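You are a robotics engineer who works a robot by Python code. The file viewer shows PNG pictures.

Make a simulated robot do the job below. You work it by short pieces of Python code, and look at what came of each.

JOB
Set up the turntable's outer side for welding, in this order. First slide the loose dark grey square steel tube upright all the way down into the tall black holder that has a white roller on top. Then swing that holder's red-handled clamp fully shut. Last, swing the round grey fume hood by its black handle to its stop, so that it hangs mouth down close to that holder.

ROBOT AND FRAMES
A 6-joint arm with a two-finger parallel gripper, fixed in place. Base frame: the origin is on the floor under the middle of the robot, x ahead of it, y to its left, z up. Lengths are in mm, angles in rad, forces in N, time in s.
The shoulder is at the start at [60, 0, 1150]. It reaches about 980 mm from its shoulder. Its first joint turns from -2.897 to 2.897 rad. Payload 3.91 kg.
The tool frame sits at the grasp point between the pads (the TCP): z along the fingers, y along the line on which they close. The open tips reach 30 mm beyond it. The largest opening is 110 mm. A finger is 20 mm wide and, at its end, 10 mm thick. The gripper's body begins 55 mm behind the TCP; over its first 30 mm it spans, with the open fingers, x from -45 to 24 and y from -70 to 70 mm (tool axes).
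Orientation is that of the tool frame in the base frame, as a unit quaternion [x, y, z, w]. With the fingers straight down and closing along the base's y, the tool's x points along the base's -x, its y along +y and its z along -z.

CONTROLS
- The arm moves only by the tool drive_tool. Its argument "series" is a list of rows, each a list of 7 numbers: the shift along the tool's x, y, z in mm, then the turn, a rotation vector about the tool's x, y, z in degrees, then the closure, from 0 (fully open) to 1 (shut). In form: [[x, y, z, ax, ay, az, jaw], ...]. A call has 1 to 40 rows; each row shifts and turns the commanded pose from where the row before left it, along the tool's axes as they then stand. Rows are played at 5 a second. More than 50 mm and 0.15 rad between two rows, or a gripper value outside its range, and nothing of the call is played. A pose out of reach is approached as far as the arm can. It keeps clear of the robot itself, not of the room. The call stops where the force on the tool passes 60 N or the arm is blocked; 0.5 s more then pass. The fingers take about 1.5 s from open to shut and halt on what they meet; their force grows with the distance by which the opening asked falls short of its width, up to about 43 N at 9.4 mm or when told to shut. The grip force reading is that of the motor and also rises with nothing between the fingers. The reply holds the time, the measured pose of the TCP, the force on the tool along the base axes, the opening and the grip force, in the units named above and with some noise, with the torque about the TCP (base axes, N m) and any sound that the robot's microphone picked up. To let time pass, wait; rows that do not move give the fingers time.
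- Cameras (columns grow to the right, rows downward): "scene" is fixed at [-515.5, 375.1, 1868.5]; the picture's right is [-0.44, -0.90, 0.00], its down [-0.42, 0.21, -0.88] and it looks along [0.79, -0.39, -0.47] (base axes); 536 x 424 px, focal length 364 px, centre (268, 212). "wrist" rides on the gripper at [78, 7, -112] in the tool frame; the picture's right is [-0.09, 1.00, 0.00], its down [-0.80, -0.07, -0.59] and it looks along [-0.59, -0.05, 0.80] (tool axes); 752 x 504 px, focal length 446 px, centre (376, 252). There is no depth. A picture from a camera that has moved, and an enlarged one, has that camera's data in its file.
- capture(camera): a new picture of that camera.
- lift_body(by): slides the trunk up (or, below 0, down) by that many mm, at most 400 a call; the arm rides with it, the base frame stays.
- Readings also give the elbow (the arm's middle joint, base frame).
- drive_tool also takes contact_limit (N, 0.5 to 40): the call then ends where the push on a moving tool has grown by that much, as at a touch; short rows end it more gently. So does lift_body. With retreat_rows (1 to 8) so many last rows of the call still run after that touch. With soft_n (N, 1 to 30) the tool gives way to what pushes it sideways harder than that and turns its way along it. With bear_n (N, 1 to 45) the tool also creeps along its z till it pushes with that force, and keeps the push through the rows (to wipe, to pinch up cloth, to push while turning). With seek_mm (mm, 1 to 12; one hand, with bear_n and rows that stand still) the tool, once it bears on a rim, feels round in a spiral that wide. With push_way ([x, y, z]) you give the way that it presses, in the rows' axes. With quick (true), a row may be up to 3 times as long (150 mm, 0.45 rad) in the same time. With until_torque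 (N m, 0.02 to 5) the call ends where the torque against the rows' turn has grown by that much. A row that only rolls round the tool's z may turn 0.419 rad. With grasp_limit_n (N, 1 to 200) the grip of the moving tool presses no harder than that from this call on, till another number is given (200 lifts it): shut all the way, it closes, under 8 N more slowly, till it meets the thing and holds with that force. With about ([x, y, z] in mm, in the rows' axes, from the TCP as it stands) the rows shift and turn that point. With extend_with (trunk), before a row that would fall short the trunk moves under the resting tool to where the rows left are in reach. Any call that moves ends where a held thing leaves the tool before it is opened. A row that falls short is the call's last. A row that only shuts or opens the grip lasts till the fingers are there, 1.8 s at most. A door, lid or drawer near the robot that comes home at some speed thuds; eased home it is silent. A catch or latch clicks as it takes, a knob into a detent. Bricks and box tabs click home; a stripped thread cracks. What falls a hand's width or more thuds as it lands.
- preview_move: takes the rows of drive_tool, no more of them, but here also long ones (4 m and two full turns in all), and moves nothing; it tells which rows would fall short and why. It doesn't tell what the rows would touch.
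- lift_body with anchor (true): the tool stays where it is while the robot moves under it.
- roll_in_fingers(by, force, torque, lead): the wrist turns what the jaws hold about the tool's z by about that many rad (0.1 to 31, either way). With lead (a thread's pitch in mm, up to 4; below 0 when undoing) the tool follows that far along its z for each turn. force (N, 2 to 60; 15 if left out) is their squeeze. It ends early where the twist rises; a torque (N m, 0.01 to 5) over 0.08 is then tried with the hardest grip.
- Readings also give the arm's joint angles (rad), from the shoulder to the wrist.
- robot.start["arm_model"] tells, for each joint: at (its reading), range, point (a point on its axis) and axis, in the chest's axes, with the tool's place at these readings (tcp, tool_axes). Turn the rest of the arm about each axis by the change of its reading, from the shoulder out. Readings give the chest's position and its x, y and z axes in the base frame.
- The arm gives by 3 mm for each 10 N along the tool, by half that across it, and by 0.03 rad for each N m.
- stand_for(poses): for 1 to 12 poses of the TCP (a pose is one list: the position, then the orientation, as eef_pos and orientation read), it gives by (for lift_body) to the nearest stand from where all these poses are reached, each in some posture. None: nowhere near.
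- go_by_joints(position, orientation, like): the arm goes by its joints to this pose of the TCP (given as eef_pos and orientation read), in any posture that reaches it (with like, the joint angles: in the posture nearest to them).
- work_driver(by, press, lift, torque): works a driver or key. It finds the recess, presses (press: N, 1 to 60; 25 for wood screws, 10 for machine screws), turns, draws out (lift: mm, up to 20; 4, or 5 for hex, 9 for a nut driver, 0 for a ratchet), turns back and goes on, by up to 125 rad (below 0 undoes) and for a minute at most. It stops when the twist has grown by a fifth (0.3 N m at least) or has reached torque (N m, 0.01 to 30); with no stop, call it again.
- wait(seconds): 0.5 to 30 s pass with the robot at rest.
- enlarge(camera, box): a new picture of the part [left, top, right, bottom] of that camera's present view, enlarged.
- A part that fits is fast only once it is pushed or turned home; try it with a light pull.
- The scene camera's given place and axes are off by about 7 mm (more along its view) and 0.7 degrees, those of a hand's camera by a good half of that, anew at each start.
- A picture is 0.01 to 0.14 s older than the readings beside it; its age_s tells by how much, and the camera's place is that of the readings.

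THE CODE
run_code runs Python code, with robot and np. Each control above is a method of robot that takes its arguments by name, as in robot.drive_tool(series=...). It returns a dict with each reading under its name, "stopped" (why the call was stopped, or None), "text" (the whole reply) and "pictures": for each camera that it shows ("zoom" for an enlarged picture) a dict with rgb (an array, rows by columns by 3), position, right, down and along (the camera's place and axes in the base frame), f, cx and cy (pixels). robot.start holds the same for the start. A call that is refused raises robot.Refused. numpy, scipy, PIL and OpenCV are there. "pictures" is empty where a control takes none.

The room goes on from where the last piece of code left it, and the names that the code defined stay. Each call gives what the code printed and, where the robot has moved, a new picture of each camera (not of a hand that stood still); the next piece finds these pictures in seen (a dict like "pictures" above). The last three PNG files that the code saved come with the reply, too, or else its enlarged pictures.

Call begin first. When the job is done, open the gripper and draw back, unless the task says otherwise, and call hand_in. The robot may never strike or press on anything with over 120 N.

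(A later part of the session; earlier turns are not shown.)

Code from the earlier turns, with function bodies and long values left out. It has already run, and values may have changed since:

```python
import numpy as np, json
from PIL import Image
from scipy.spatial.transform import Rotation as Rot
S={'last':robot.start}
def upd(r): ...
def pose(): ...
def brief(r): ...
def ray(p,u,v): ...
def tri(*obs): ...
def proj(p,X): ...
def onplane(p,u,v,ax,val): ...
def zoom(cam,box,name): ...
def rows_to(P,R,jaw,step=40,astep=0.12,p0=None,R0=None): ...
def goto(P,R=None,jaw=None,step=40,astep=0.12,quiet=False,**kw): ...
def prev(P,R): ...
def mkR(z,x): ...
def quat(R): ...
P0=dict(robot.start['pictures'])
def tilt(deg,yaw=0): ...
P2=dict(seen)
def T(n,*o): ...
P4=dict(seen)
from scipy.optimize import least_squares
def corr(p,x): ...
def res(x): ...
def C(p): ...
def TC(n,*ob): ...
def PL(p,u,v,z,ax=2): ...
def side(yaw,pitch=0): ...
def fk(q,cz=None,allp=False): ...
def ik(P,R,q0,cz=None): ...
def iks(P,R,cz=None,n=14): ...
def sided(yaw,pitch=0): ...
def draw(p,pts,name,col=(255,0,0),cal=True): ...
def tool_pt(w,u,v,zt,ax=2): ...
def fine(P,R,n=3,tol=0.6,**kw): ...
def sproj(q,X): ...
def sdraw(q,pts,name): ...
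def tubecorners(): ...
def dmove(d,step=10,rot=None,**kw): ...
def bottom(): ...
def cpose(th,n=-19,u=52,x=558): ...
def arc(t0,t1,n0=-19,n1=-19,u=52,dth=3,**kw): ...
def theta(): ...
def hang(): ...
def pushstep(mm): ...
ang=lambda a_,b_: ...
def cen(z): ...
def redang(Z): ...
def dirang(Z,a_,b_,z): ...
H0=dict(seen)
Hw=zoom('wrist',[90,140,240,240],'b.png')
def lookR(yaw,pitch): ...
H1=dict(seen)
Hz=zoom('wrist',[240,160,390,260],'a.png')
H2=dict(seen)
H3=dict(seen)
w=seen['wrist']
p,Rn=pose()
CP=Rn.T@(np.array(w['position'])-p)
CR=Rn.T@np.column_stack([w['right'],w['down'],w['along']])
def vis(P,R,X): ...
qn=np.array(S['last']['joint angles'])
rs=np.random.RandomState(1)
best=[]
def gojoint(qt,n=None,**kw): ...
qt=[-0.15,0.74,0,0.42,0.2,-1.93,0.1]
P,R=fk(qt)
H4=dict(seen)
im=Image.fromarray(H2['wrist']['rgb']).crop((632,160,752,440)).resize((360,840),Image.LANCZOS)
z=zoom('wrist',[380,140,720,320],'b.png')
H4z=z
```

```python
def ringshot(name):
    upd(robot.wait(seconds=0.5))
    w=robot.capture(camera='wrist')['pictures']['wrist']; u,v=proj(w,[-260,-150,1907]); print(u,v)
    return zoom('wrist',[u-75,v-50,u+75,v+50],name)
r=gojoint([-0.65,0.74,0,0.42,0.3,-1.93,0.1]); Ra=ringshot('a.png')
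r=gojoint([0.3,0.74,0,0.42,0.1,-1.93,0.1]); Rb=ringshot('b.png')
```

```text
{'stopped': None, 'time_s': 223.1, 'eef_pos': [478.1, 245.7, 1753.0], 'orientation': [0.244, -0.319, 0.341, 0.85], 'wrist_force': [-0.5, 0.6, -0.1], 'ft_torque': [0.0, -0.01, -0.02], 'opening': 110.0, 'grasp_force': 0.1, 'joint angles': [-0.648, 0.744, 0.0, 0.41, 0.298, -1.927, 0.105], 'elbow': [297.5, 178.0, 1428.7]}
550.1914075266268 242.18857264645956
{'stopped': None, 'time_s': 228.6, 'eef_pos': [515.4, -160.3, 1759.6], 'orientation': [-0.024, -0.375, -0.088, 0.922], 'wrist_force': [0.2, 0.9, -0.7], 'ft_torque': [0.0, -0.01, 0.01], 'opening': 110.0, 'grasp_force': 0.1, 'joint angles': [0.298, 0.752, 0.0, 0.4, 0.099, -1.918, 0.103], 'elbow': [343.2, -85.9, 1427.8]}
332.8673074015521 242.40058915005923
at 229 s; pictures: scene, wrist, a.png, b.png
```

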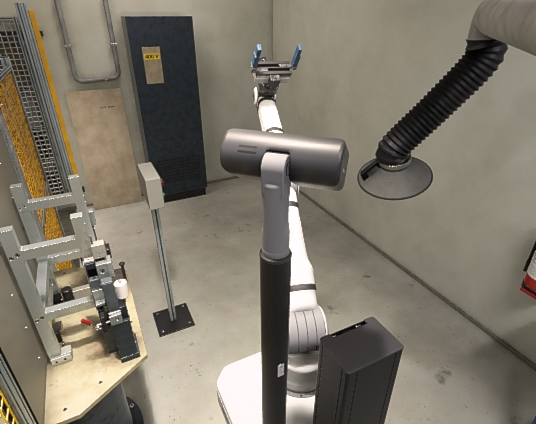

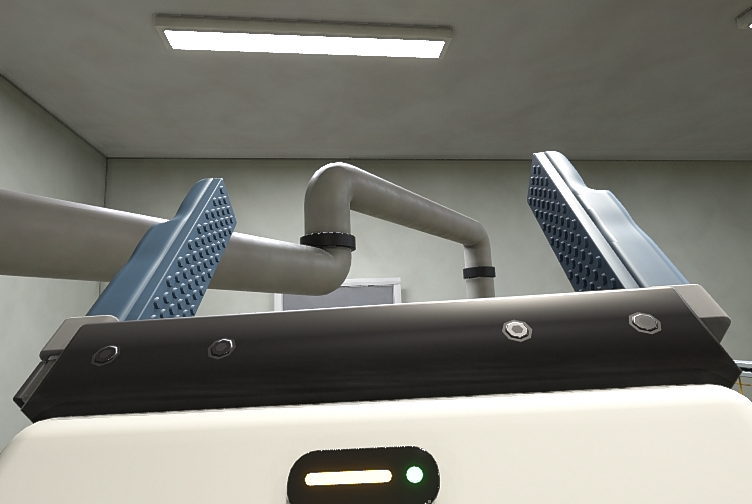

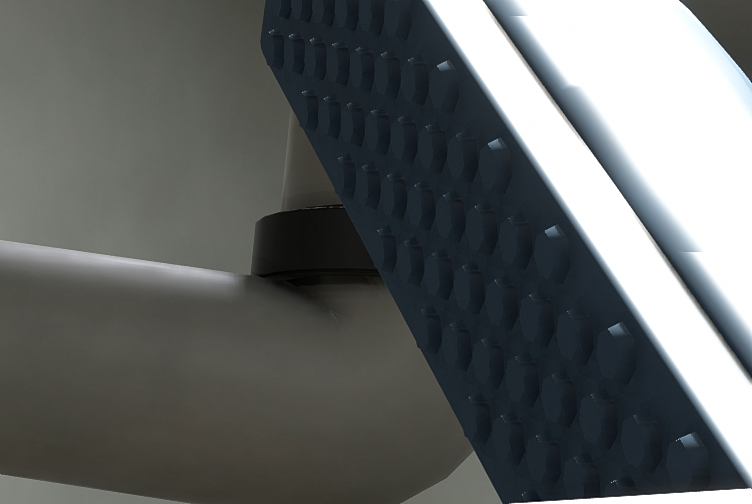

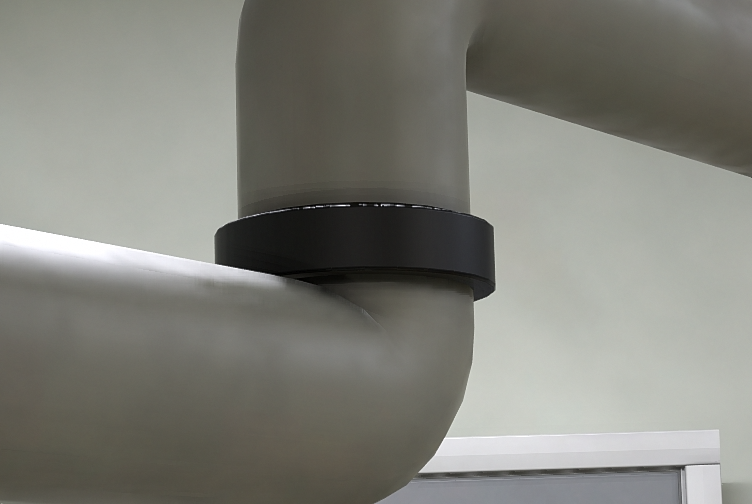

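```python
H5=dict(seen)
# ring as a circle: tangent rays
def fitring(x):
    out=[]
    for Z,u,v,sg in [(Rb,215,255,-1),(Rb,495,258,1),(H4z,56,268,-1),(H4z,173,275,1),(Ra,254,248,-1)]:
        o,dd=ray(C(Z),u,v); n=np.array([dd[1],-dd[0]]);n/=np.linalg.norm(n)
        out.append(abs((x[:2]-o[:2])@n)-x[2])
    return out
s_=least_squares(fitring,[-260,-150,55]); print(s_.x,s_.fun)
TC('ring',(Rb,355,256),(H4z,114,271))
TC('ring2',(H5['wrist'],479,273),(H4['wrist'],668,274))
HP=np.array([*s_.x[:2],0])
def swing(P,R,deg,piv=None):
    piv=HP if piv is None else piv
    Rz=Rot.from_euler('z',deg,degrees=True).as_matrix(); return piv+Rz@(np.array(P)-piv),Rz@R
G=np.array([421,-487,1388.])
for pitch in (55,70):
    R0=sided(-114,pitch)
    for q,e0 in iks(G,R0,1180,10)[:3]:
        if e0>1: continue
        print('pitch',pitch)
        for dg in (0,20,40,60,70,80,90):
            P,R=swing(G,R0,dg); q,e_=ik(P,R,q,1180); pts=fk(q,1180,True)[2]
            print('  ',dg,P.round(0),q.round(2),round(e_,1),'elbow',pts[3].round(0),'wrist',pts[5].round(0),'hood',swing([382,-589,1330],R0,dg)[0].round(0))
```

```text
[-300.04  -158.609   59.49 ] [ 0.111  0.647  0.371 -0.616 -0.513]
ring [-297.5 -158.7 1907.7] [1.9, 1.9]
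ring2 [-1075.8   462.9  1917.9] [1.5, 1.5]
pitch 55
   0 [ 421. -487. 1388.] [ 0.75  0.39  0.    1.23 -0.59  1.34  1.33] 0.0 elbow [ 197. -127. 1536.] wrist [ 469. -380. 1556.] hood [ 382. -589. 1330.]
   20 [ 490. -221. 1388.] [ 0.23  0.1   0.    1.62 -0.62  1.35  1.53] 0.0 elbow [ 136.  -18. 1574.] wrist [ 498. -103. 1556.] hood [ 488. -330. 1330.]
   40 [ 463.   53. 1388.] [-0.42 -0.01  0.    1.74 -0.6   1.51  1.78] 0.0 elbow [  92.   14. 1580.] wrist [ 431.  166. 1556.] hood [ 499.  -50. 1330.]
   60 [ 345.  302. 1388.] [-1.07  0.11  0.    1.61 -0.55  1.69  2.02] 0.0 elbow [  98.   70. 1574.] wrist [ 276.  397. 1556.] hood [ 414.  217. 1330.]
   70 [ 255.  407. 1388.] [-1.35  0.23  0.    1.45 -0.52  1.77  2.09] 0.0 elbow [  88.  126. 1561.] wrist [ 171.  488. 1556.] hood [ 338.  335. 1330.]
   80 [ 149.  494. 1388.] [-1.59  0.4   0.    1.22 -0.51  1.87  2.11] 0.0 elbow [  57.  189. 1535.] wrist [  51.  560. 1556.] hood [ 242.  438. 1330.]
   90 [  28.  562. 1388.] [-1.79  0.61  0.    0.87 -0.53  2.    2.07] 0.0 elbow [   2.  254. 1486.] wrist [ -79.  610. 1556.] hood [ 130.  523. 1330.]
pitch 55
   0 [ 421. -487. 1388.] [ 0.75  0.39  0.    1.23  2.55 -1.34 -1.82] 0.0 elbow [ 197. -127. 1536.] wrist [ 469. -380. 1556.] hood [ 382. -589. 1330.]
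   20 [ 490. -221. 1388.] [ 0.23  0.1   0.    1.62  2.52 -1.35 -1.62] 0.0 elbow [ 137.  -18. 1574.] wrist [ 498. -103. 1556.] hood [ 488. -330. 1330.]
   40 [ 463.   53. 1388.] [-0.42 -0.01  0.    1.74  2.54 -1.51 -1.36] 0.0 elbow [  92.   15. 1580.] wrist [ 431.  166. 1556.] hood [ 499.  -50. 1330.]
   60 [ 345.  302. 1388.] [-1.07  0.11  0.    1.61  2.59 -1.69 -1.12] 0.0 elbow [  98.   70. 1574.] wrist [ 276.  397. 1556.] hood [ 414.  217. 1330.]
   70 [ 255.  407. 1388.] [-1.35  0.23  0.    1.45  2.62 -1.77 -1.05] 0.0 elbow [  89.  126. 1561.] wrist [ 171.  488. 1556.] hood [ 338.  335. 1330.]
   80 [ 149.  494. 1388.] [-1.59  0.4   0.    1.22  2.63 -1.87 -1.03] 0.0 elbow [  57.  189. 1535.] wrist [  51.  560. 1556.] hood [ 242.  438. 1330.]
   90 [  28.  562. 1388.] [-1.79  0.61  0.    0.87  2.61 -2.   -1.07] 0.0 elbow [   2.  254. 1486.] wrist [ -79.  610. 1556.] hood [ 130.  523. 1330.]
pitch 70
   0 [ 421. -487. 1388.] [ 0.83  0.45  0.    1.07  2.82 -1.48 -1.97] 0.0 elbow [ 201. -153. 1524.] wrist [ 450. -423. 1581.] hood [ 382. -589. 1330.]
   20 [ 490. -221. 1388.] [ 0.33  0.13  0.    1.52  2.8  -1.41 -1.79] 0.0 elbow [ 143.  -29. 1572.] wrist [ 495. -151. 1581.] hood [ 488. -330. 1330.]
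   40 [ 463.   53. 1388.] [-0.3  -0.02  0.    1.69  2.79 -1.48 -1.51] 0.0 elbow [  89.    9. 1581.] wrist [ 444.  121. 1581.] hood [ 499.  -50. 1330.]
   60 [ 345.  302. 1388.] [-0.97  0.06  0.    1.6   2.81 -1.6  -1.21] 0.0 elbow [  95.   51. 1577.] wrist [ 304.  358. 1581.] hood [ 414.  217. 1330.]
   70 [ 255.  407. 1388.] [-1.26  0.17  0.    1.46  2.83 -1.66 -1.11] 0.0 elbow [  92.  101. 1568.] wrist [ 205.  455. 1581.] hood [ 338.  335. 1330.]
   80 [ 149.  494. 1388.] [-1.51  0.33  0.    1.25  2.84 -1.74 -1.06] 0.0 elbow [  69.  164. 1547.] wrist [  90.  534. 1581.] hood [ 242.  438. 1330.]
   90 [  28.  562. 1388.] [-1.73  0.53  0.    0.94  2.84 -1.85 -1.05] 0.0 elbow [  23.  231. 1506.] wrist [ -36.  591. 1581.] hood [ 130.  523. 1330.]
pitch 70
   0 [ 421. -487. 1388.] [ 0.83  0.45  0.    1.07 -0.32  1.48  1.17] 0.0 elbow [ 200. -153. 1524.] wrist [ 450. -423. 1581.] hood [ 382. -589. 1330.]
   20 [ 490. -221. 1388.] [ 0.33  0.13  0.    1.52 -0.34  1.41  1.35] 0.0 elbow [ 143.  -29. 1572.] wrist [ 495. -151. 1581.] hood [ 488. -330. 1330.]
   40 [ 463.   53. 1388.] [-0.3  -0.02  0.    1.69 -0.35  1.48  1.63] 0.0 elbow [  89.    9. 1581.] wrist [ 444.  121. 1581.] hood [ 499.  -50. 1330.]
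   60 [ 345.  302. 1388.] [-0.97  0.06  0.    1.6  -0.33  1.6   1.93] 0.0 elbow [  95.   51. 1577.] wrist [ 304.  358. 1581.] hood [ 414.  217. 1330.]
   70 [ 255.  407. 1388.] [-1.26  0.17  0.    1.46 -0.31  1.66  2.03] 0.0 elbow [  92.  101. 1568.] wrist [ 205.  455. 1581.] hood [ 338.  335. 1330.]
   80 [ 149.  494. 1388.] [-1.51  0.33  0.    1.25 -0.3   1.74  2.08] 0.0 elbow [  69.  164. 1547.] wrist [  90.  534. 1581.] hood [ 242.  438. 1330.]
   90 [  28.  562. 1388.] [-1.73  0.53  0.    0.94 -0.3   1.85  2.09] 0.0 elbow [  23.  231. 1507.] wrist [ -36.  591. 1581.] hood [ 130.  523. 1330.]
at 229 s; pictures: none, as the robot has not moved
```

```python
r=gojoint([0.1,0.3,0,1.2,0,-0.5,0.1])
r=gojoint([0.1,0.1,0,1.3,-0.1,1.2,0.8])
R0=sided(-114,58); P=G-150*R0[:,2]
q,e_=ik(P,R0,S['last']['joint angles']); print(P,q,e_)
r=gojoint(q,contact_limit=None) if False else gojoint(q)
r=upd(robot.wait(seconds=0.5))
w=robot.capture(camera='wrist')['pictures']['wrist']; H6=w
u,v=proj(w,G);print(u,v)
H6z=zoom('wrist',[u-105,v-70,u+105,v+70],'a.png')
Image.fromarray((255*(H6z['rgb']/255.)**0.6).astype(np.uint8)).save('a.png')
```

```text
{'stopped': None, 'time_s': 235.4, 'eef_pos': [751.0, -73.2, 1709.1], 'orientation': [0.048, 0.479, -0.004, 0.877], 'wrist_force': [-0.3, 0.2, -0.1], 'ft_torque': [0.02, -0.01, -0.01], 'opening': 110.0, 'grasp_force': 0.1, 'joint angles': [0.105, 0.3, 0.0, 1.19, -0.002, -0.487, 0.096], 'elbow': [215.2, -17.3, 1531.2]}
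{'stopped': None, 'time_s': 243.3, 'eef_pos': [593.8, -71.6, 1481.1], 'orientation': [0.41, 0.869, 0.048, 0.271], 'wrist_force': [-0.2, 0.4, -0.3], 'ft_torque': [-0.03, -0.01, -0.03], 'opening': 110.0, 'grasp_force': 0.0, 'joint angles': [0.101, 0.087, 0.0, 1.318, -0.096, 1.187, 0.794], 'elbow': [133.0, -7.2, 1554.0]}
[ 453.331 -414.384 1515.207] [ 0.624  0.488  0.     0.642 -0.568  1.838  1.163] 4.1122632902143993e-13
{'stopped': None, 'time_s': 246.6, 'eef_pos': [451.8, -410.3, 1513.0], 'orientation': [0.807, 0.521, -0.234, 0.148], 'wrist_force': [-0.1, 0.2, 0.2], 'ft_torque': [-0.01, -0.01, -0.03], 'opening': 110.0, 'grasp_force': 0.1, 'joint angles': [0.62, 0.471, 0.0, 0.679, -0.571, 1.829, 1.18], 'elbow': [234.7, -126.5, 1499.6]}
382.93273710005076 96.0886256690379
at 247 s; pictures: scene, wrist, a.png
```

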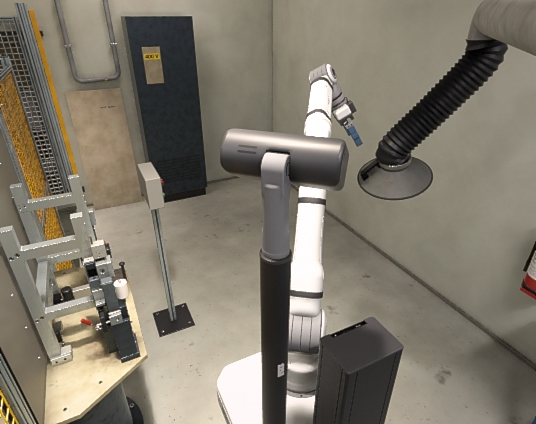

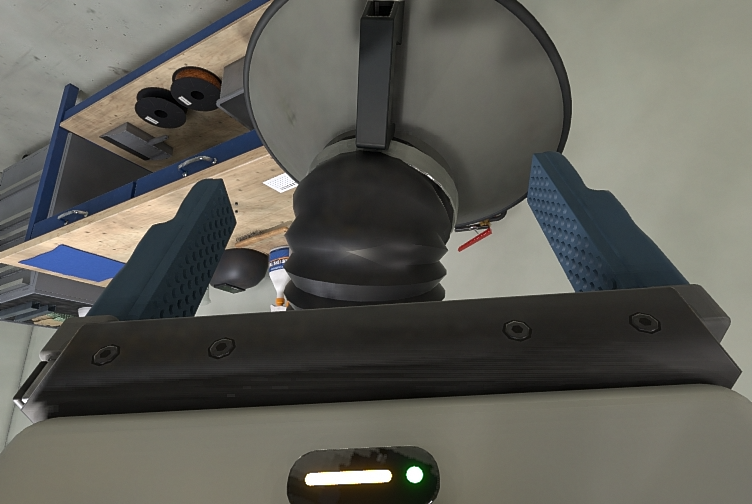

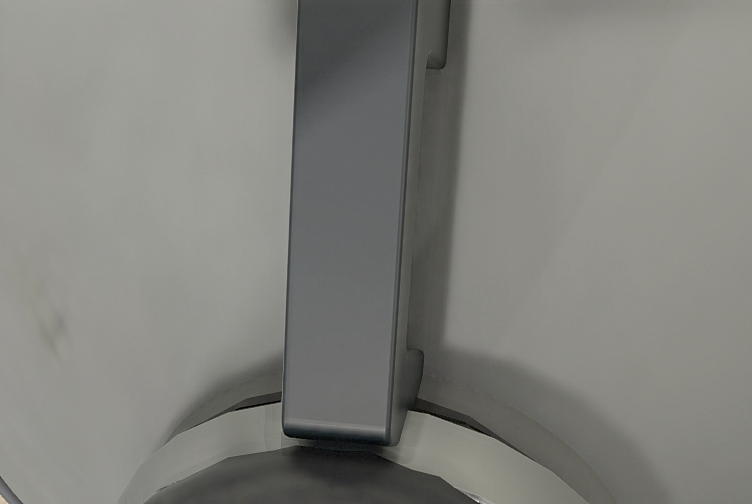

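```python
A1=TC('outer +',(Hz,338,297),(Hw,392,313),(H6,391,16))
A2=TC('outer -',(Hz,338,384),(Hw,310,320),(H6,361,17))
B1=TC('inner +',(Hz,503,203),(H6z,390,428))
B2=TC('inner -',(Hz,503,283),(H6z,284,420))
F1=TC('foot outer inner edge',(Hz,235,254),(H6z,445,67))
F2=TC('foot inner',(Hz,363,189),(H6z,423,350))
A=(A1+A2)/2;B=(B1+B2)/2; ax_=(B-A)/np.linalg.norm(B-A); print(A,B,np.linalg.norm(B-A),'az',np.degrees(np.arctan2(ax_[1],ax_[0])),'slope',np.degrees(np.arcsin(ax_[2])))
sd=np.cross([0,0,1],ax_);sd/=np.linalg.norm(sd); nn=np.cross(ax_,sd); print(nn)
for X in (F1,F2,[444,-476,1334.9]): print([(np.array(X)-A)@t for t in (ax_,sd,nn)])
print('uncal',tri((Hz,503,203),(H6z,390,428)),tri((Hz,503,283),(H6z,284,420)),tri((Hz,338,297),(H6,391,16)),tri((Hz,338,384),(H6,361,17)))
```

```text
outer + [ 441.4 -461.1 1365.1] [1.0, 1.3, 0.8]
outer - [ 425.1 -455.5 1361.1] [1.5, 1.6, 0.3]
inner + [ 414.7 -498.5 1415.7] [0.2, 0.2]
inner - [ 398.3 -491.5 1412. ] [0.4, 0.4]
foot outer inner edge [ 432.8 -490.1 1354. ] [0.7, 0.7]
foot inner [ 414.8 -515.  1389.3] [0.1, 0.1]
[ 433.232 -458.313 1363.11 ] [ 406.502 -494.974 1413.816] 68.04079910680625 az -126.09554627647601 slope 48.178546651460195
[0.439 0.602 0.667]
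[np.float64(10.500183927548752), np.float64(18.418566020568335), np.float64(-25.425510170494437)]
[np.float64(57.35503004371346), np.float64(18.50170671890541), np.float64(-24.79020935562677)]
[np.float64(-15.723565792827785), np.float64(19.121087839084684), np.float64(-24.73367299277381)]
uncal (array([ 418.078, -496.931, 1415.381]), [1.8, 1.8]) (array([ 402.08, -489.99, 1411.83]), [1.4, 1.4]) (array([ 443.59 , -459.926, 1367.016]), [2.2, 2.2]) (array([ 427.715, -454.343, 1363.342]), [1.2, 1.2])
at 247 s; pictures: none, as the robot has not moved
```

```python
wv=(A1-A2+B1-B2); wv-=ax_*(wv@ax_); wv/=np.linalg.norm(wv); nv=np.cross(ax_,wv); print(wv,nv)
RIM=[(H6,(245,80)),(H6,(252,40)),(H6,(262,140)),(H6,(568,100)),(H6,(550,45)),(H6,(560,165)),(H6,(490,218)),(H6,(515,5)),
     (H1['wrist'],(259,76)),(H1['wrist'],(265,297)),(H1['wrist'],(256,180)),(H0['wrist'],(24,163)),(H0['wrist'],(239,150)),(H0['wrist'],(130,146)),(H0['wrist'],(130,167)),
     (H3['wrist'],(499,210)),(H3['wrist'],(560,105)),(H3['wrist'],(700,52)),(H2['wrist'],(577,20)),(H2['wrist'],(660,104))]
tt=np.linspace(0,2*np.pi,720)
def circ(x):
    Rr=Rot.from_rotvec([x[3],x[4],0]).as_matrix(); return x[:3]+x[5]*(np.cos(tt)[:,None]*Rr[:,0]+np.sin(tt)[:,None]*Rr[:,1]),Rr[:,2]
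def rimres(x):
    c_,_=circ(x); out=[]
    for Z,uv in RIM:
        o,dd=ray(C(Z),*uv); d_=c_-o; out.append(np.linalg.norm(d_-np.outer(d_@dd,dd),axis=1).min())
    return out
s2=least_squares(rimres,[385,-590,1345,-0.1,-0.1,135],x_scale=[1,1,1,.01,.01,1],diff_step=1e-3); print(s2.x,circ(s2.x)[1],np.degrees(np.arccos(circ(s2.x)[1][2])),s2.fun)
HC=s2.x[:3]
for ex_ in (0,15,25):
    R0=np.column_stack([np.cross(wv,-nv),wv,-nv])@Rot.from_euler('y',ex_,degrees=True).as_matrix()
    G=A+30*ax_-19*nv-(30-10*np.tan(np.radians(ex_))*-1)*R0[:,2]
    print(ex_,R0[:,2],G); q=np.array(S['last']['joint angles'])
    for dg in (0,20,40,60,70,80,90):
        P,R=swing(G,R0,dg); q,e_=ik(P,R,q); pts=fk(q,None,True)[2]
        print('  ',dg,P.round(0),q.round(2),round(e_,1),'wrist',pts[5].round(0))
```

```text
[ 0.908 -0.355  0.222] [0.145 0.764 0.629]
[ 390.709 -578.577 1347.234   -0.29    -0.124  128.941] [-0.122  0.285  0.951] 18.09431795833333 [1.167 1.327 1.148 1.958 1.037 2.806 0.827 0.68  1.213 0.069 1.249 0.497
 0.357 3.98  1.421 3.363 0.49  1.442 2.437 1.843]
0 [-0.145 -0.764 -0.629] [ 423.043 -466.075 1392.384]
   0 [ 423. -466. 1392.] [ 0.67  0.23  0.    1.5  -0.88  1.1   1.67] 0.0 wrist [ 453. -309. 1521.]
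   20 [ 485. -200. 1392.] [ 0.11 -0.02  0.    1.8  -0.92  1.23  1.86] 0.0 wrist [ 459.  -43. 1521.]
   40 [ 452.   71. 1392.] [-0.59 -0.07  0.    1.86 -0.89  1.5   2.08] 0.0 wrist [ 374.  210. 1521.]
   60 [ 328.  314. 1392.] [-1.23  0.09  0.    1.68 -0.82  1.73  2.25] 0.0 wrist [ 207.  418. 1521.]
   70 [ 236.  416. 1392.] [-1.49  0.23  0.    1.5  -0.8   1.81  2.28] 0.0 wrist [  99.  497. 1521.]
   80 [ 128.  500. 1392.] [-1.71  0.4   0.    1.26 -0.8   1.9   2.26] 0.0 wrist [ -21.  557. 1521.]
   90 [   7.  564. 1392.] [-1.91  0.62  0.    0.91 -0.83  2.    2.17] 0.0 wrist [-149.  594. 1521.]
15 [-0.039 -0.598 -0.8  ] [ 419.947 -469.436 1399.672]
   0 [ 420. -469. 1400.] [ 0.76  0.25  0.    1.36 -0.53  1.15  1.39] 0.0 wrist [ 428. -347. 1564.]
   20 [ 483. -204. 1400.] [ 0.22 -0.03  0.    1.7  -0.6   1.2   1.59] 0.0 wrist [ 448.  -86. 1564.]
   40 [ 451.   66. 1400.] [-0.48 -0.13  0.    1.8  -0.65  1.4   1.88] 0.0 wrist [ 379.  165. 1564.]
   60 [ 329.  310. 1400.] [-1.15  0.01  0.    1.66 -0.63  1.6   2.14] 0.0 wrist [ 227.  378. 1564.]
   70 [ 238.  412. 1400.] [-1.43  0.14  0.    1.5  -0.62  1.68  2.21] 0.0 wrist [ 126.  461. 1564.]
   80 [ 131.  496. 1400.] [-1.66  0.31  0.    1.28 -0.62  1.76  2.23] 0.0 wrist [  12.  526. 1564.]
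   90 [  11.  561. 1400.] [-1.86  0.52  0.    0.96 -0.63  1.86  2.18] 0.0 wrist [-112.  569. 1564.]
25 [ 0.034 -0.465 -0.885] [ 417.493 -472.887 1404.191]
   0 [ 417. -473. 1404.] [ 0.82  0.28  0.    1.26 -0.31  1.23  1.22] 0.0 wrist [ 410. -378. 1586.]
   20 [ 482. -209. 1404.] [ 0.31 -0.02  0.    1.63 -0.38  1.22  1.41] 0.0 wrist [ 442. -121. 1586.]
   40 [ 452.   62. 1404.] [-0.38 -0.15  0.    1.76 -0.46  1.36  1.74] 0.0 wrist [ 385.  130. 1586.]
   60 [ 331.  306. 1404.] [-1.08 -0.04  0.    1.65 -0.49  1.52  2.05] 0.0 wrist [ 245.  347. 1586.]
   70 [ 241.  408. 1404.] [-1.37  0.09  0.    1.51 -0.48  1.58  2.14] 0.0 wrist [ 149.  434. 1586.]
   80 [ 134.  493. 1404.] [-1.61  0.25  0.    1.3  -0.48  1.66  2.18] 0.0 wrist [  39.  503. 1586.]
   90 [  14.  559. 1404.] [-1.82  0.45  0.    1.01 -0.49  1.75  2.17] 0.0 wrist [ -81.  552. 1586.]
at 247 s; pictures: none, as the robot has not moved
```

```python
R0=np.column_stack([np.cross(wv,-nv),wv,-nv])@Rot.from_euler('y',10,degrees=True).as_matrix()
G=A+31*ax_-18*nv-30*R0[:,2]+0.8*wv; print(G)
S['jaw']=0.55
r=goto(G-90*R0[:,2],R0,step=15,astep=0.06,quiet=True)
r=goto(G-35*R0[:,2],R0,step=8,contact_limit=4)
fine(G-35*R0[:,2],R0,n=2)
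w=robot.capture(camera='wrist')['pictures']['wrist']; H7=w
draw(w,[A1,A2,B1,B2],'a.png')
z=zoom('scene',[325,120,425,200],'b.png')
```

```text
[ 421.409 -469.289 1397.531]
{'stopped': None, 'time_s': 251.2, 'eef_pos': [426.9, -446.8, 1424.4], 'orientation': [0.794, 0.496, -0.22, 0.275], 'wrist_force': [-0.3, -0.5, 0.6], 'ft_torque': [-0.01, -0.02, 0.03], 'opening': 49.4, 'grasp_force': 0.1, 'joint angles': [0.688, 0.216, 0.0, 1.36, -0.635, 1.203, 1.463], 'elbow': [155.4, -78.4, 1545.3]}
  err [ 2.876 -0.567  0.666] [ 0.309  0.102 -0.042]
fine err [-0.524  0.233  0.066] [-0.1    0.255 -0.121] [-0.2, 0.7, -0.2]
at 253 s; pictures: scene, wrist, a.png, b.png
```

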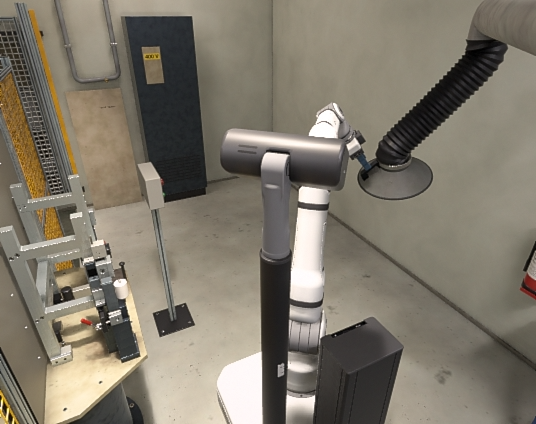

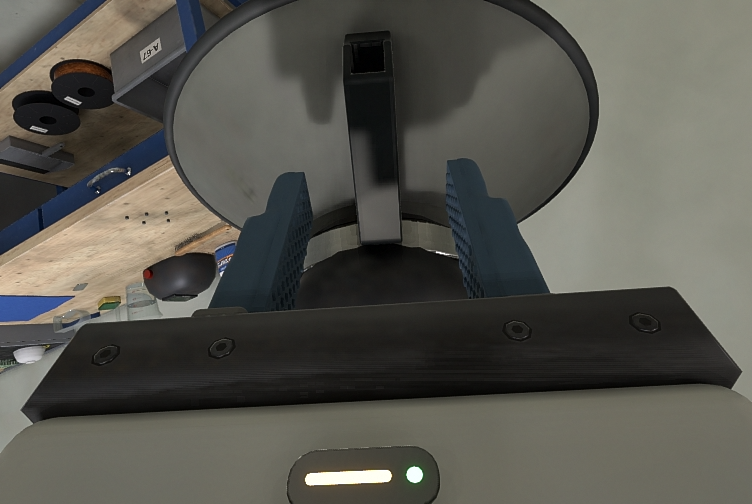

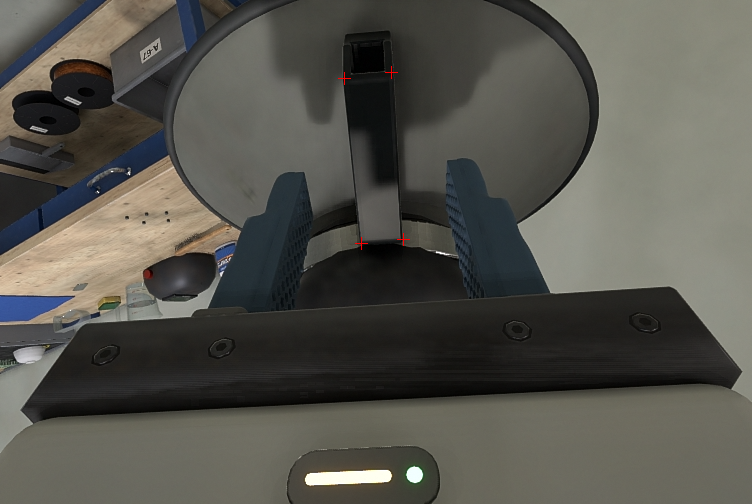

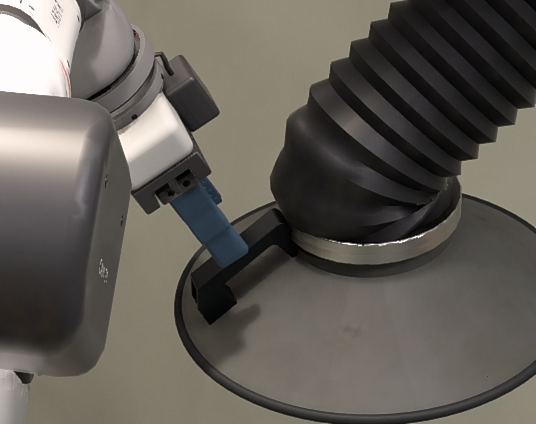

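```python
r=goto(G,R0,step=4,contact_limit=4)
if not r['stopped']:
    fine(G,R0,n=1)
    r=upd(robot.drive_tool(series=[[0,0,0,0,0,0,j_] for j_ in (0.7,0.76,0.8,0.83,0.87,1,1,1)])); brief(r); S['jaw']=1.0
    r=upd(robot.wait(seconds=0.6)); print(r['text'])
z=zoom('scene',[325,120,425,200],'b.png')
```

```text
{'stopped': None, 'time_s': 255.8, 'eef_pos': [422.1, -470.8, 1398.3], 'orientation': [0.794, 0.494, -0.219, 0.278], 'wrist_force': [-0.3, 0.1, 0.2], 'ft_torque': [0.01, 0.01, 0.02], 'opening': 49.4, 'grasp_force': 0.0, 'joint angles': [0.726, 0.243, 0.0, 1.396, -0.644, 1.126, 1.475], 'elbow': [157.8, -90.1, 1539.8]}
  err [ 0.691 -1.511  0.769] [ 0.043 -0.223 -0.116]
fine err [-0.609  0.889  1.969] [ 0.043 -0.223 -0.116] [0.6, 0.1, 0.3]
{'stopped': None, 'time_s': 259.6, 'eef_pos': [420.3, -467.9, 1400.0], 'orientation': [0.795, 0.493, -0.22, 0.278], 'wrist_force': [0.5, 0.1, 0.1], 'ft_torque': [0.0, -0.04, -0.25], 'opening': 18.6, 'grasp_force': 43.2, 'joint angles': [0.726, 0.236, 0.0, 1.405, -0.646, 1.124, 1.48], 'elbow': [160.8, -85.9, 1541.2]}
time_s: 260.2
eef_pos: [420.3, -467.9, 1400.0]
orientation: [0.795, 0.493, -0.22, 0.278]
wrist_force: [1.2, -0.1, 1.4]
mean force: [0.45, -0.62, 1.19]
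ft_torque: [0.03, 0.02, -0.31]
opening: 18.6
grasp_force: 42.7
joint angles: [0.726, 0.236, 0.0, 1.405, -0.646, 1.124, 1.48]
elbow: [160.8, -85.9, 1541.2]
trunk travel left (down, up): [-586.0, 24.0]
chest position: [-0.2, 0.7, 1161.1]
chest axes: [[1.0, 0.0, -0.0001], [0.0, 1.0, 0.0], [0.0001, 0.0, 1.0]]
at 260 s; pictures: scene, wrist, b.png
```

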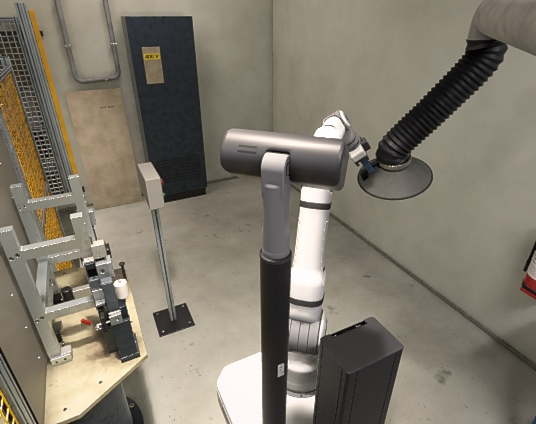

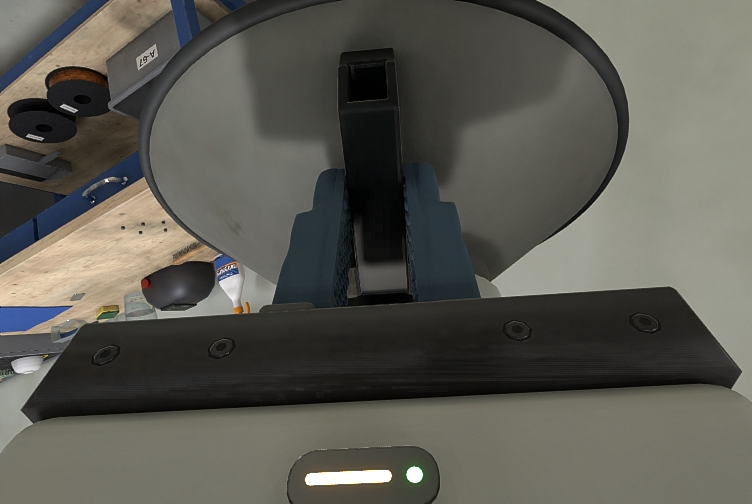

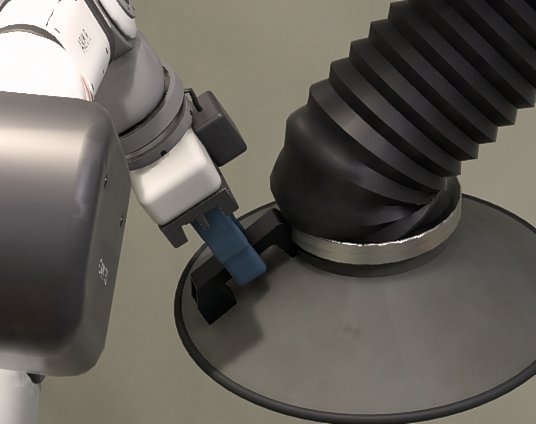

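```python
PG,RG0=pose(); LOG=[]
def hoodang():
    p,_=pose(); return np.degrees(np.arctan2(*(p-HP)[1::-1])-np.arctan2(*(PG-HP)[1::-1]))
def swingrows(deg,dstep=0.4,dr=0,dz=0,**kw):
    p,Rn=pose(); n=int(np.ceil(abs(deg)/dstep)); dl=deg/n
    P1,_=swing(p,Rn,dl); er=(p-HP)*[1,1,0]; er/=np.linalg.norm(er)
    row=[*map(float,Rn.T@(P1-p+er*dr/n+np.array([0,0,dz/n]))),*map(float,Rn.T@np.array([0,0,dl])),S['jaw']]
    r=upd(robot.drive_tool(series=[row]*n,**kw)); st=r['stopped']; hd=r.get('heard')
    f1=np.array(r['wrist_force'])
    r=upd(robot.wait(seconds=0.5)); p,Rn=pose(); er=(p-HP)*[1,1,0]; rad=np.linalg.norm(er); er/=rad; et=np.array([-er[1],er[0],0]); F=np.array(r['mean force'])
    print('ang',round(hoodang(),2),'rad',round(rad,1),p,'F r,t,z',np.array([F@er,F@et,F[2]]).round(1),'end',np.array([f1@er,f1@et,f1[2]]).round(1),'T',r['ft_torque'],'open',r['opening'],'stop',st,hd,r.get('heard'))
    LOG.append((p,Rn,F)); return st,np.array([F@er,F@et,F[2]])
print(np.linalg.norm((PG-HP)[:2]))
st,F=swingrows(1.5,dstep=0.2,contact_limit=25)
if not st: st,F=swingrows(3.5,dstep=0.35,contact_limit=20)
```

```text
783.9328750873491
ang 1.42 rad 785.5 [ 429.2 -450.5 1399.1] F r,t,z [ 2.6 -0.9  3.9] end [ 3.1 -0.8  5. ] T [-0.14, -0.28, -0.36] open 18.6 stop None None None
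ang 4.8 rad 786.9 [ 446.5 -407.5 1398.6] F r,t,z [ 5.  -1.6  2.3] end [ 4.5 -1.2  2.3] T [-0.07, -0.2, -0.5] open 18.6 stop None None None
at 266 s; pictures: scene, wrist
```

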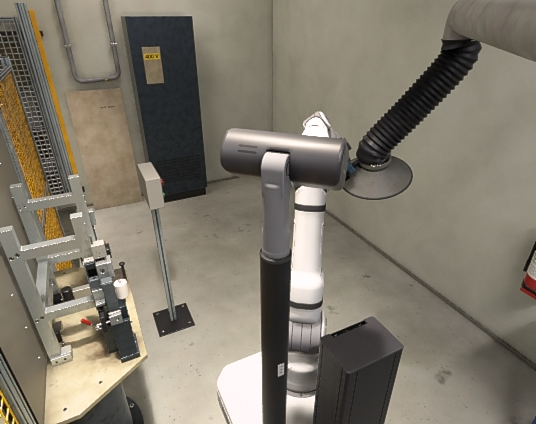

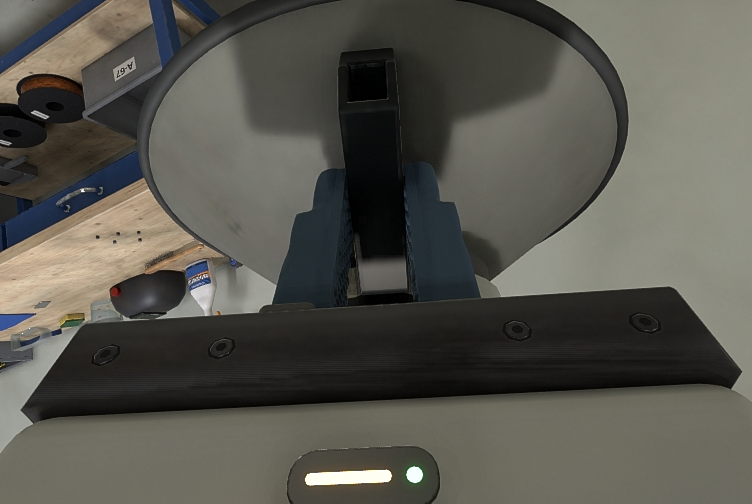

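```python
for s in range(5):
    st,F=swingrows(5,dstep=0.35,dr=float(np.clip(F[0]*0.3,-4,4))+1.0,dz=float(np.clip(F[2]*0.2,-2,2)),contact_limit=15)
    if st or np.abs(F).max()>18: break
print(S['last']['joint angles'],S['last']['elbow'])
```

```text
ang 9.93 rad 788.1 [ 466.9 -340.  1398.4] F r,t,z [ 2.5 -0.7 -0.8] end [ 2.  -2.  -0.5] T [-0.15, -0.31, -0.5] open 18.6 stop None None None
ang 14.88 rad 789.9 [ 481.5 -273.4 1399.7] F r,t,z [ 1.5 -0.5  0.6] end [ 1.8 -0.7  0.6] T [-0.16, -0.23, -0.54] open 18.6 stop None None None
ang 19.9 rad 789.1 [ 487.7 -204.5 1399.7] F r,t,z [ 4.7 -1.2 -2.9] end [ 4.6 -0.6 -4.1] T [-0.04, -0.08, -0.59] open 18.6 stop None None None
ang 24.81 rad 791.6 [ 491.3 -136.9 1400.2] F r,t,z [ 3.5 -0.2 -3.8] end [ 3.8 -0.4 -4.5] T [-0.01, -0.01, -0.69] open 18.6 stop None None None
ang 29.84 rad 790.9 [ 485.6  -67.7 1398.8] F r,t,z [ 4.9 -0.9 -0.5] end [ 4.9 -0.5 -0.3] T [0.01, -0.04, -0.51] open 18.6 stop None None None
[-0.157, -0.084, 0.0, 1.784, -0.73, 1.311, 1.82] [63.0, 3.2, 1565.5]
at 285 s; pictures: scene, wrist
```

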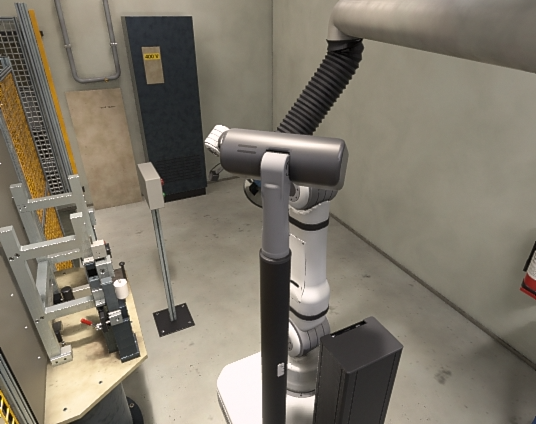

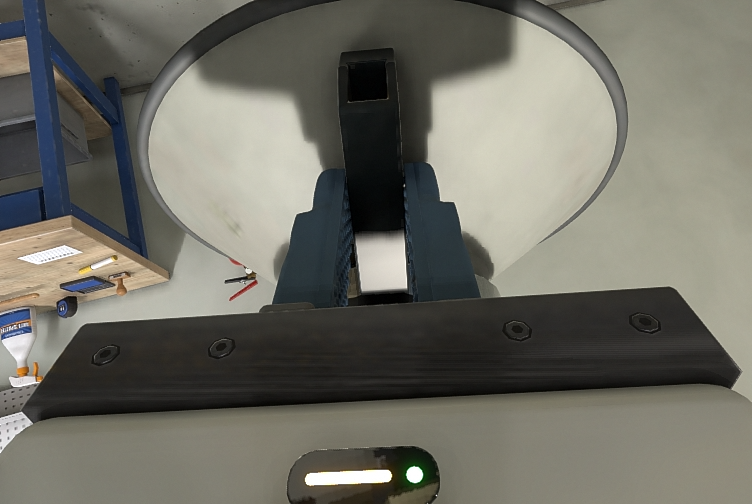

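```python
for s in range(5):
    st,F=swingrows(5,dstep=0.35,dr=float(np.clip(F[0]*0.3,-4,4))+0.5,dz=float(np.clip(F[2]*0.2,-2,2)),contact_limit=12)
    if st or np.abs(F).max()>15: break
print(S['last']['joint angles'],S['last']['elbow'])
```

```text
ang 34.96 rad 792.3 [ 475.7    2.3 1398.8] F r,t,z [ 2.4 -1.7 -0.1] end [ 3.2 -1.2 -0.2] T [-0.1, -0.2, -0.45] open 18.6 stop None None None
ang 40.04 rad 792.1 [ 458.2   70.4 1399. ] F r,t,z [ 2.4 -1.6  4.3] end [ 1.1 -1.9  3.9] T [-0.01, 0.07, -0.34] open 18.6 stop None None None
ang 44.67 rad 792.9 [ 438.   131.1 1400.7] F r,t,z [0.8 0.9 0. ] end [0.7 1.5 0.1] T [0.02, -0.01, 0.07] open 18.6 stop stopped in row 15: the force on the tool changed by as much as was asked; the commanded pose now lies on the row's line, as far along as the tool got None None
[-0.681, -0.077, 0.0, 1.777, -0.728, 1.487, 2.019] [66.7, 2.8, 1562.8]
at 297 s; pictures: scene, wrist
```

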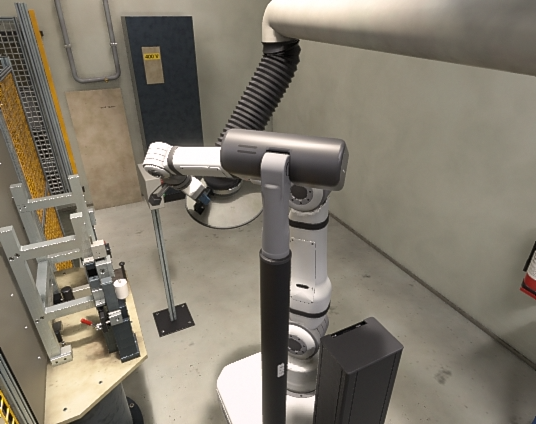

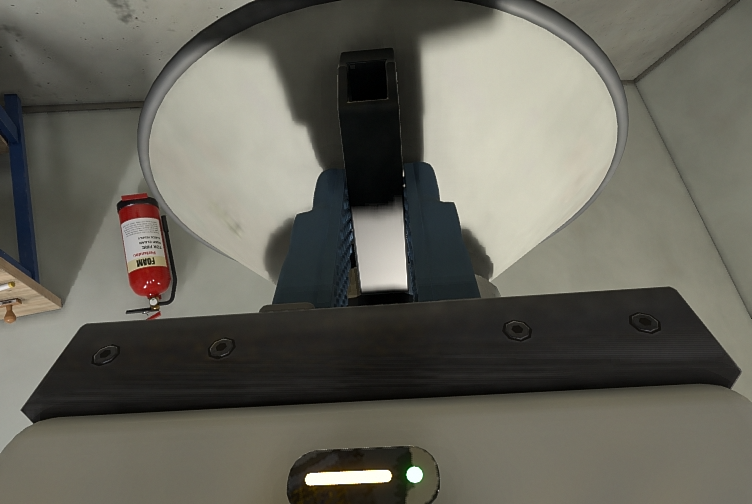

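```python
st,F=swingrows(1.5,dstep=0.15,contact_limit=12)
if not st:
    for s in range(3):
        st,F=swingrows(4,dstep=0.25,dr=float(np.clip(F[0]*0.3,-4,4)),dz=float(np.clip(F[2]*0.2,-2,2)),contact_limit=12)
        if st or np.abs(F).max()>15: break
print(S['last']['joint angles'],S['last']['elbow'])
```

```text
ang 46.15 rad 793.0 [ 430.4  150.1 1398.7] F r,t,z [ 4.9 -2.7  2.2] end [ 4.7 -1.9  2.1] T [-0.05, -0.02, -0.04] open 18.6 stop None None None
ang 50.1 rad 795.6 [ 409.7  200.9 1399.4] F r,t,z [ 1.4 -1.9 -2.3] end [ 1.1 -2.5 -3. ] T [-0.02, -0.04, 0.01] open 18.6 stop None None None
ang 54.11 rad 795.8 [ 383.   249.8 1398.6] F r,t,z [ 4.5 -1.7  4.4] end [ 4.3 -1.   5. ] T [-0.05, 0.03, -0.17] open 18.6 stop None None None
ang 58.23 rad 797.3 [ 353.2  298.6 1398. ] F r,t,z [-0.1 -1.6  0.8] end [-0.5 -1.6  1.4] T [0.0, 0.03, -0.05] open 18.6 stop None None None
[-1.117, 0.042, 0.0, 1.649, -0.705, 1.627, 2.162] [83.2, 49.3, 1559.5]
at 313 s; pictures: scene, wrist
```

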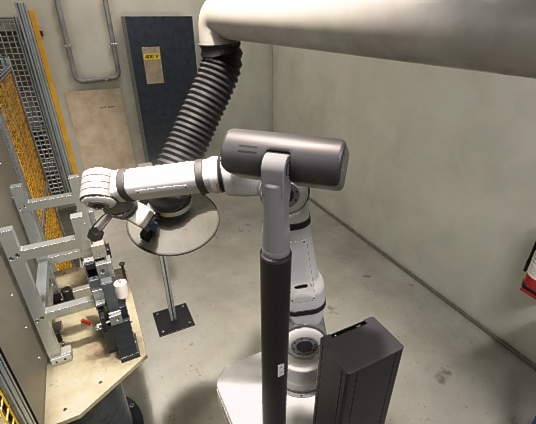

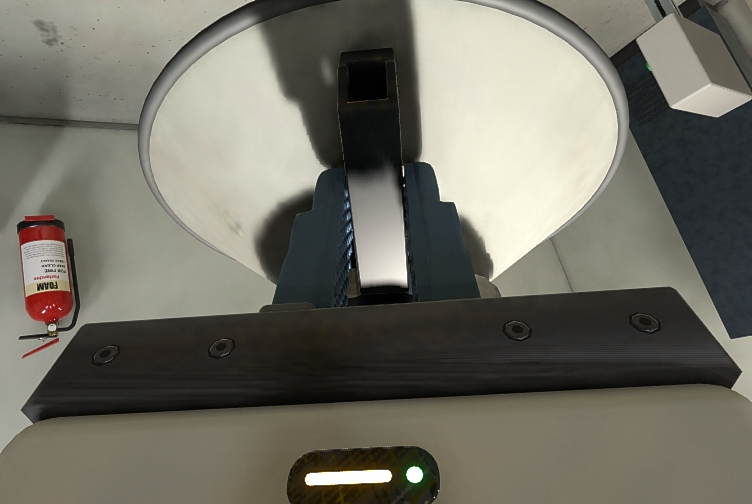

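```python
for s in range(6):
    st,F=swingrows(3,dstep=0.2,dr=float(np.clip(F[0]*0.3,-4,4))+0.3,dz=float(np.clip(F[2]*0.2,-2,2)),contact_limit=11)
    if st or np.abs(F).max()>12: break
print(S['last']['joint angles'],S['last']['elbow'], swing(HC,np.eye(3),hoodang())[0])
```

```text
ang 61.15 rad 797.1 [ 328.8  331.2 1398.5] F r,t,z [ 2.3 -1.5 -2.2] end [ 1.6 -2.6 -2.5] T [0.03, 0.02, -0.07] open 18.6 stop None None None
ang 64.15 rad 798.6 [ 303.5  364.4 1397.8] F r,t,z [ 0.8 -2.   1.8] end [ 1.5 -1.5  0.8] T [-0.05, -0.01, -0.06] open 18.6 stop None None None
ang 67.22 rad 798.4 [ 274.5  395.8 1398.8] F r,t,z [ 4.  -2.   1.7] end [ 4.3 -2.9  1.8] T [0.03, 0.0, -0.01] open 18.6 stop None None None
ang 70.01 rad 801.9 [ 249.1  425.7 1399.2] F r,t,z [-1.1 -1.3 -7.8] end [-0.4 -2.2 -7.7] T [-0.13, -0.29, -0.03] open 18.6 stop None None None
ang 73.08 rad 801.9 [ 217.1  454.3 1398.8] F r,t,z [ 3.9 -2.  -2.9] end [ 3.2 -1.3 -3. ] T [-0.06, 0.01, 0.06] open 18.6 stop None None None
ang 76.05 rad 802.1 [ 184.8  480.4 1399.7] F r,t,z [-1.  -2.1 -2.6] end [-0.3 -2.  -2.1] T [0.04, -0.03, 0.15] open 18.6 stop None None None
[-1.574, 0.309, 0.0, 1.306, -0.684, 1.777, 2.224] [61.4, 155.1, 1530.8] [ 274.083  410.506 1347.234]
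at 336 s; pictures: scene, wrist
```

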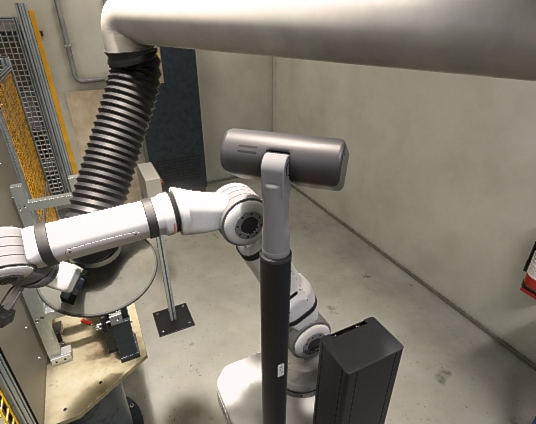

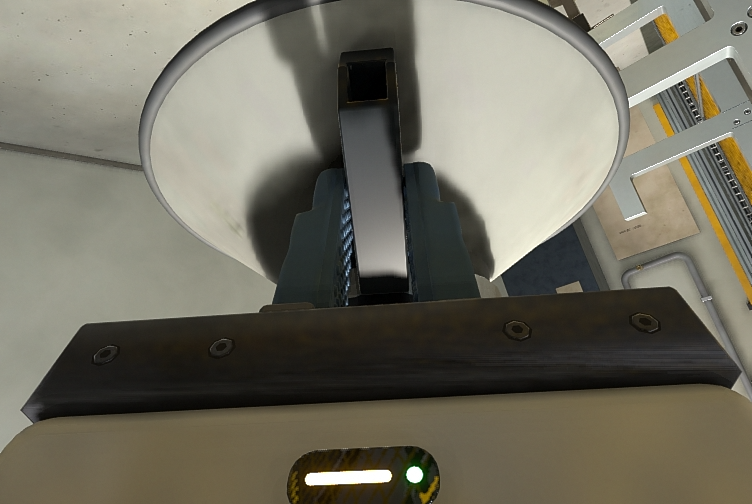

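```python
print('fence foot',PL(P0['wrist'],495,22,0),PL(P2['wrist'],41,105,0))
print('fence post via P4',PL(P4['wrist'],312,208,0))
p,Rn=pose(); q=np.array(S['last']['joint angles'])
for dg in (0,5,10,14):
    P,R=swing(p,Rn,dg); q,e_=ik(P,R,q); pts=fk(q,None,True)[2]
    print(dg,P.round(0),q.round(2),round(e_,1),'wrist',pts[5].round(0),'cam',(P+R@[100,7,-112]).round(0),'body',(P+R@[0,105,-90]).round(0))
z=zoom('scene',[0,180,200,340],'a.png')
```

```text
fence foot [331.9 706.5   0. ] [2048.3  680.2    0. ]
fence post via P4 [272.7 699.1   0. ]
0 [ 185.  480. 1400.] [-1.57  0.31  0.    1.3  -0.68  1.78  2.22] 0.0 wrist [  58.  529. 1553.] cam [  66.  569. 1423.] body [ 189.  585. 1490.]
5 [ 127.  520. 1400.] [-1.68  0.4   0.    1.16 -0.69  1.83  2.21] 0.0 wrist [  -3.  557. 1553.] cam [   1.  598. 1423.] body [ 122.  624. 1490.]
10 [  66.  555. 1400.] [-1.79  0.51  0.    1.   -0.69  1.88  2.18] 0.0 wrist [ -67.  581. 1553.] cam [ -66.  621. 1423.] body [  53.  658. 1490.]
14 [  16.  579. 1400.] [-1.86  0.61  0.    0.83 -0.71  1.94  2.14] 0.0 wrist [-119.  595. 1553.] cam [-121.  636. 1423.] body [  -5.  681. 1490.]
at 336 s; pictures: a.png
```

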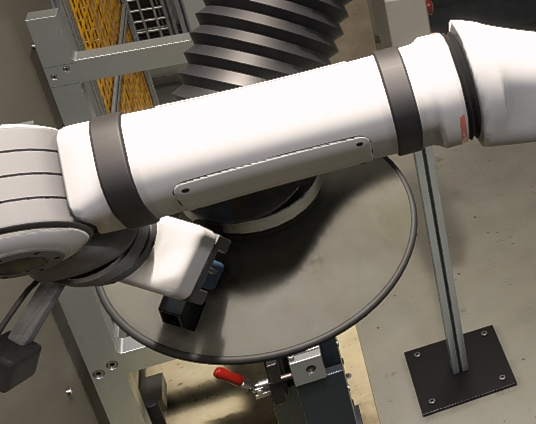

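```python
for s in range(5):
    st,F=swingrows(2,dstep=0.15,dr=float(np.clip(F[0]*0.3,-4,4))+0.5,dz=float(np.clip(F[2]*0.2,-2,2)),contact_limit=11)
    if st or np.abs(F).max()>12: break
print(S['last']['joint angles'],S['last']['elbow'], swing(HC,np.eye(3),hoodang())[0])
```

```text
ang 78.06 rad 802.7 [ 162.4  497.5 1399.7] F r,t,z [ 1.4 -2.3  3.2] end [ 1.6 -2.4  3.1] T [-0.01, 0.01, 0.11] open 18.6 stop None None None
ang 80.03 rad 803.3 [ 139.9  513.5 1400.9] F r,t,z [ 0.7 -2.5  2.9] end [ 0.5 -3.5  2.7] T [-0.05, 0.06, 0.13] open 18.6 stop None None None
ang 81.25 rad 806.3 [ 127.1  525.2 1399.1] F r,t,z [ 5.2 -3.5  2.5] end [ 5.2 -2.8  2.6] T [-0.05, 0.03, -0.11] open 18.6 stop stopped in row 13: the force on the tool changed by as much as was asked; the commanded pose now lies on the row's line, as far along as the tool got None None
[-1.688, 0.412, 0.0, 1.154, -0.689, 1.827, 2.206] [36.5, 192.4, 1515.5] [ 220.16   460.18  1347.234]
at 348 s; pictures: scene, wrist
```

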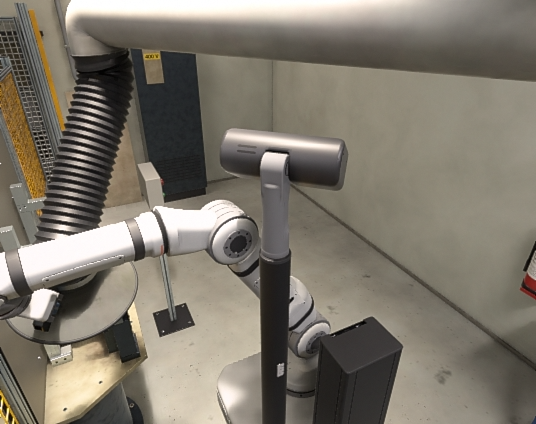

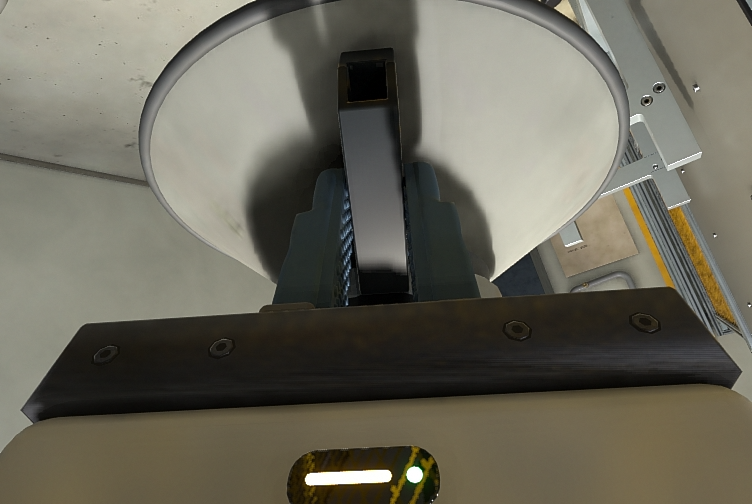

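```python
for s in range(5):
    st,F=swingrows(0.15,dstep=0.075,dr=float(np.clip(F[0]*0.15,-1,1)))
    if F[1]<-14: break
```

```text
ang 81.25 rad 806.3 [ 127.1  525.2 1399.1] F r,t,z [ 3.  -7.4  1.4] end [ 2.6 -7.1  1.2] T [-0.02, 0.05, -0.06] open 18.6 stop None None None
ang 81.31 rad 806.6 [ 126.5  526.  1399.6] F r,t,z [  5.  -10.1   1.4] end [  5.1 -10.1   1.9] T [0.0, 0.0, -0.13] open 18.6 stop None None None
ang 81.36 rad 807.3 [ 126.3  526.9 1397.2] F r,t,z [  6.9 -11.6   1.7] end [  6.6 -11.2   1.3] T [-0.03, 0.04, -0.1] open 18.6 stop None None None
ang 81.5 rad 809.3 [ 125.7  529.7 1398.6] F r,t,z [  9.1 -14.5   2.9] end [  9.1 -13.8   3.5] T [-0.06, 0.0, -0.29] open 18.6 stop None None None
at 352 s; pictures: scene, wrist
```

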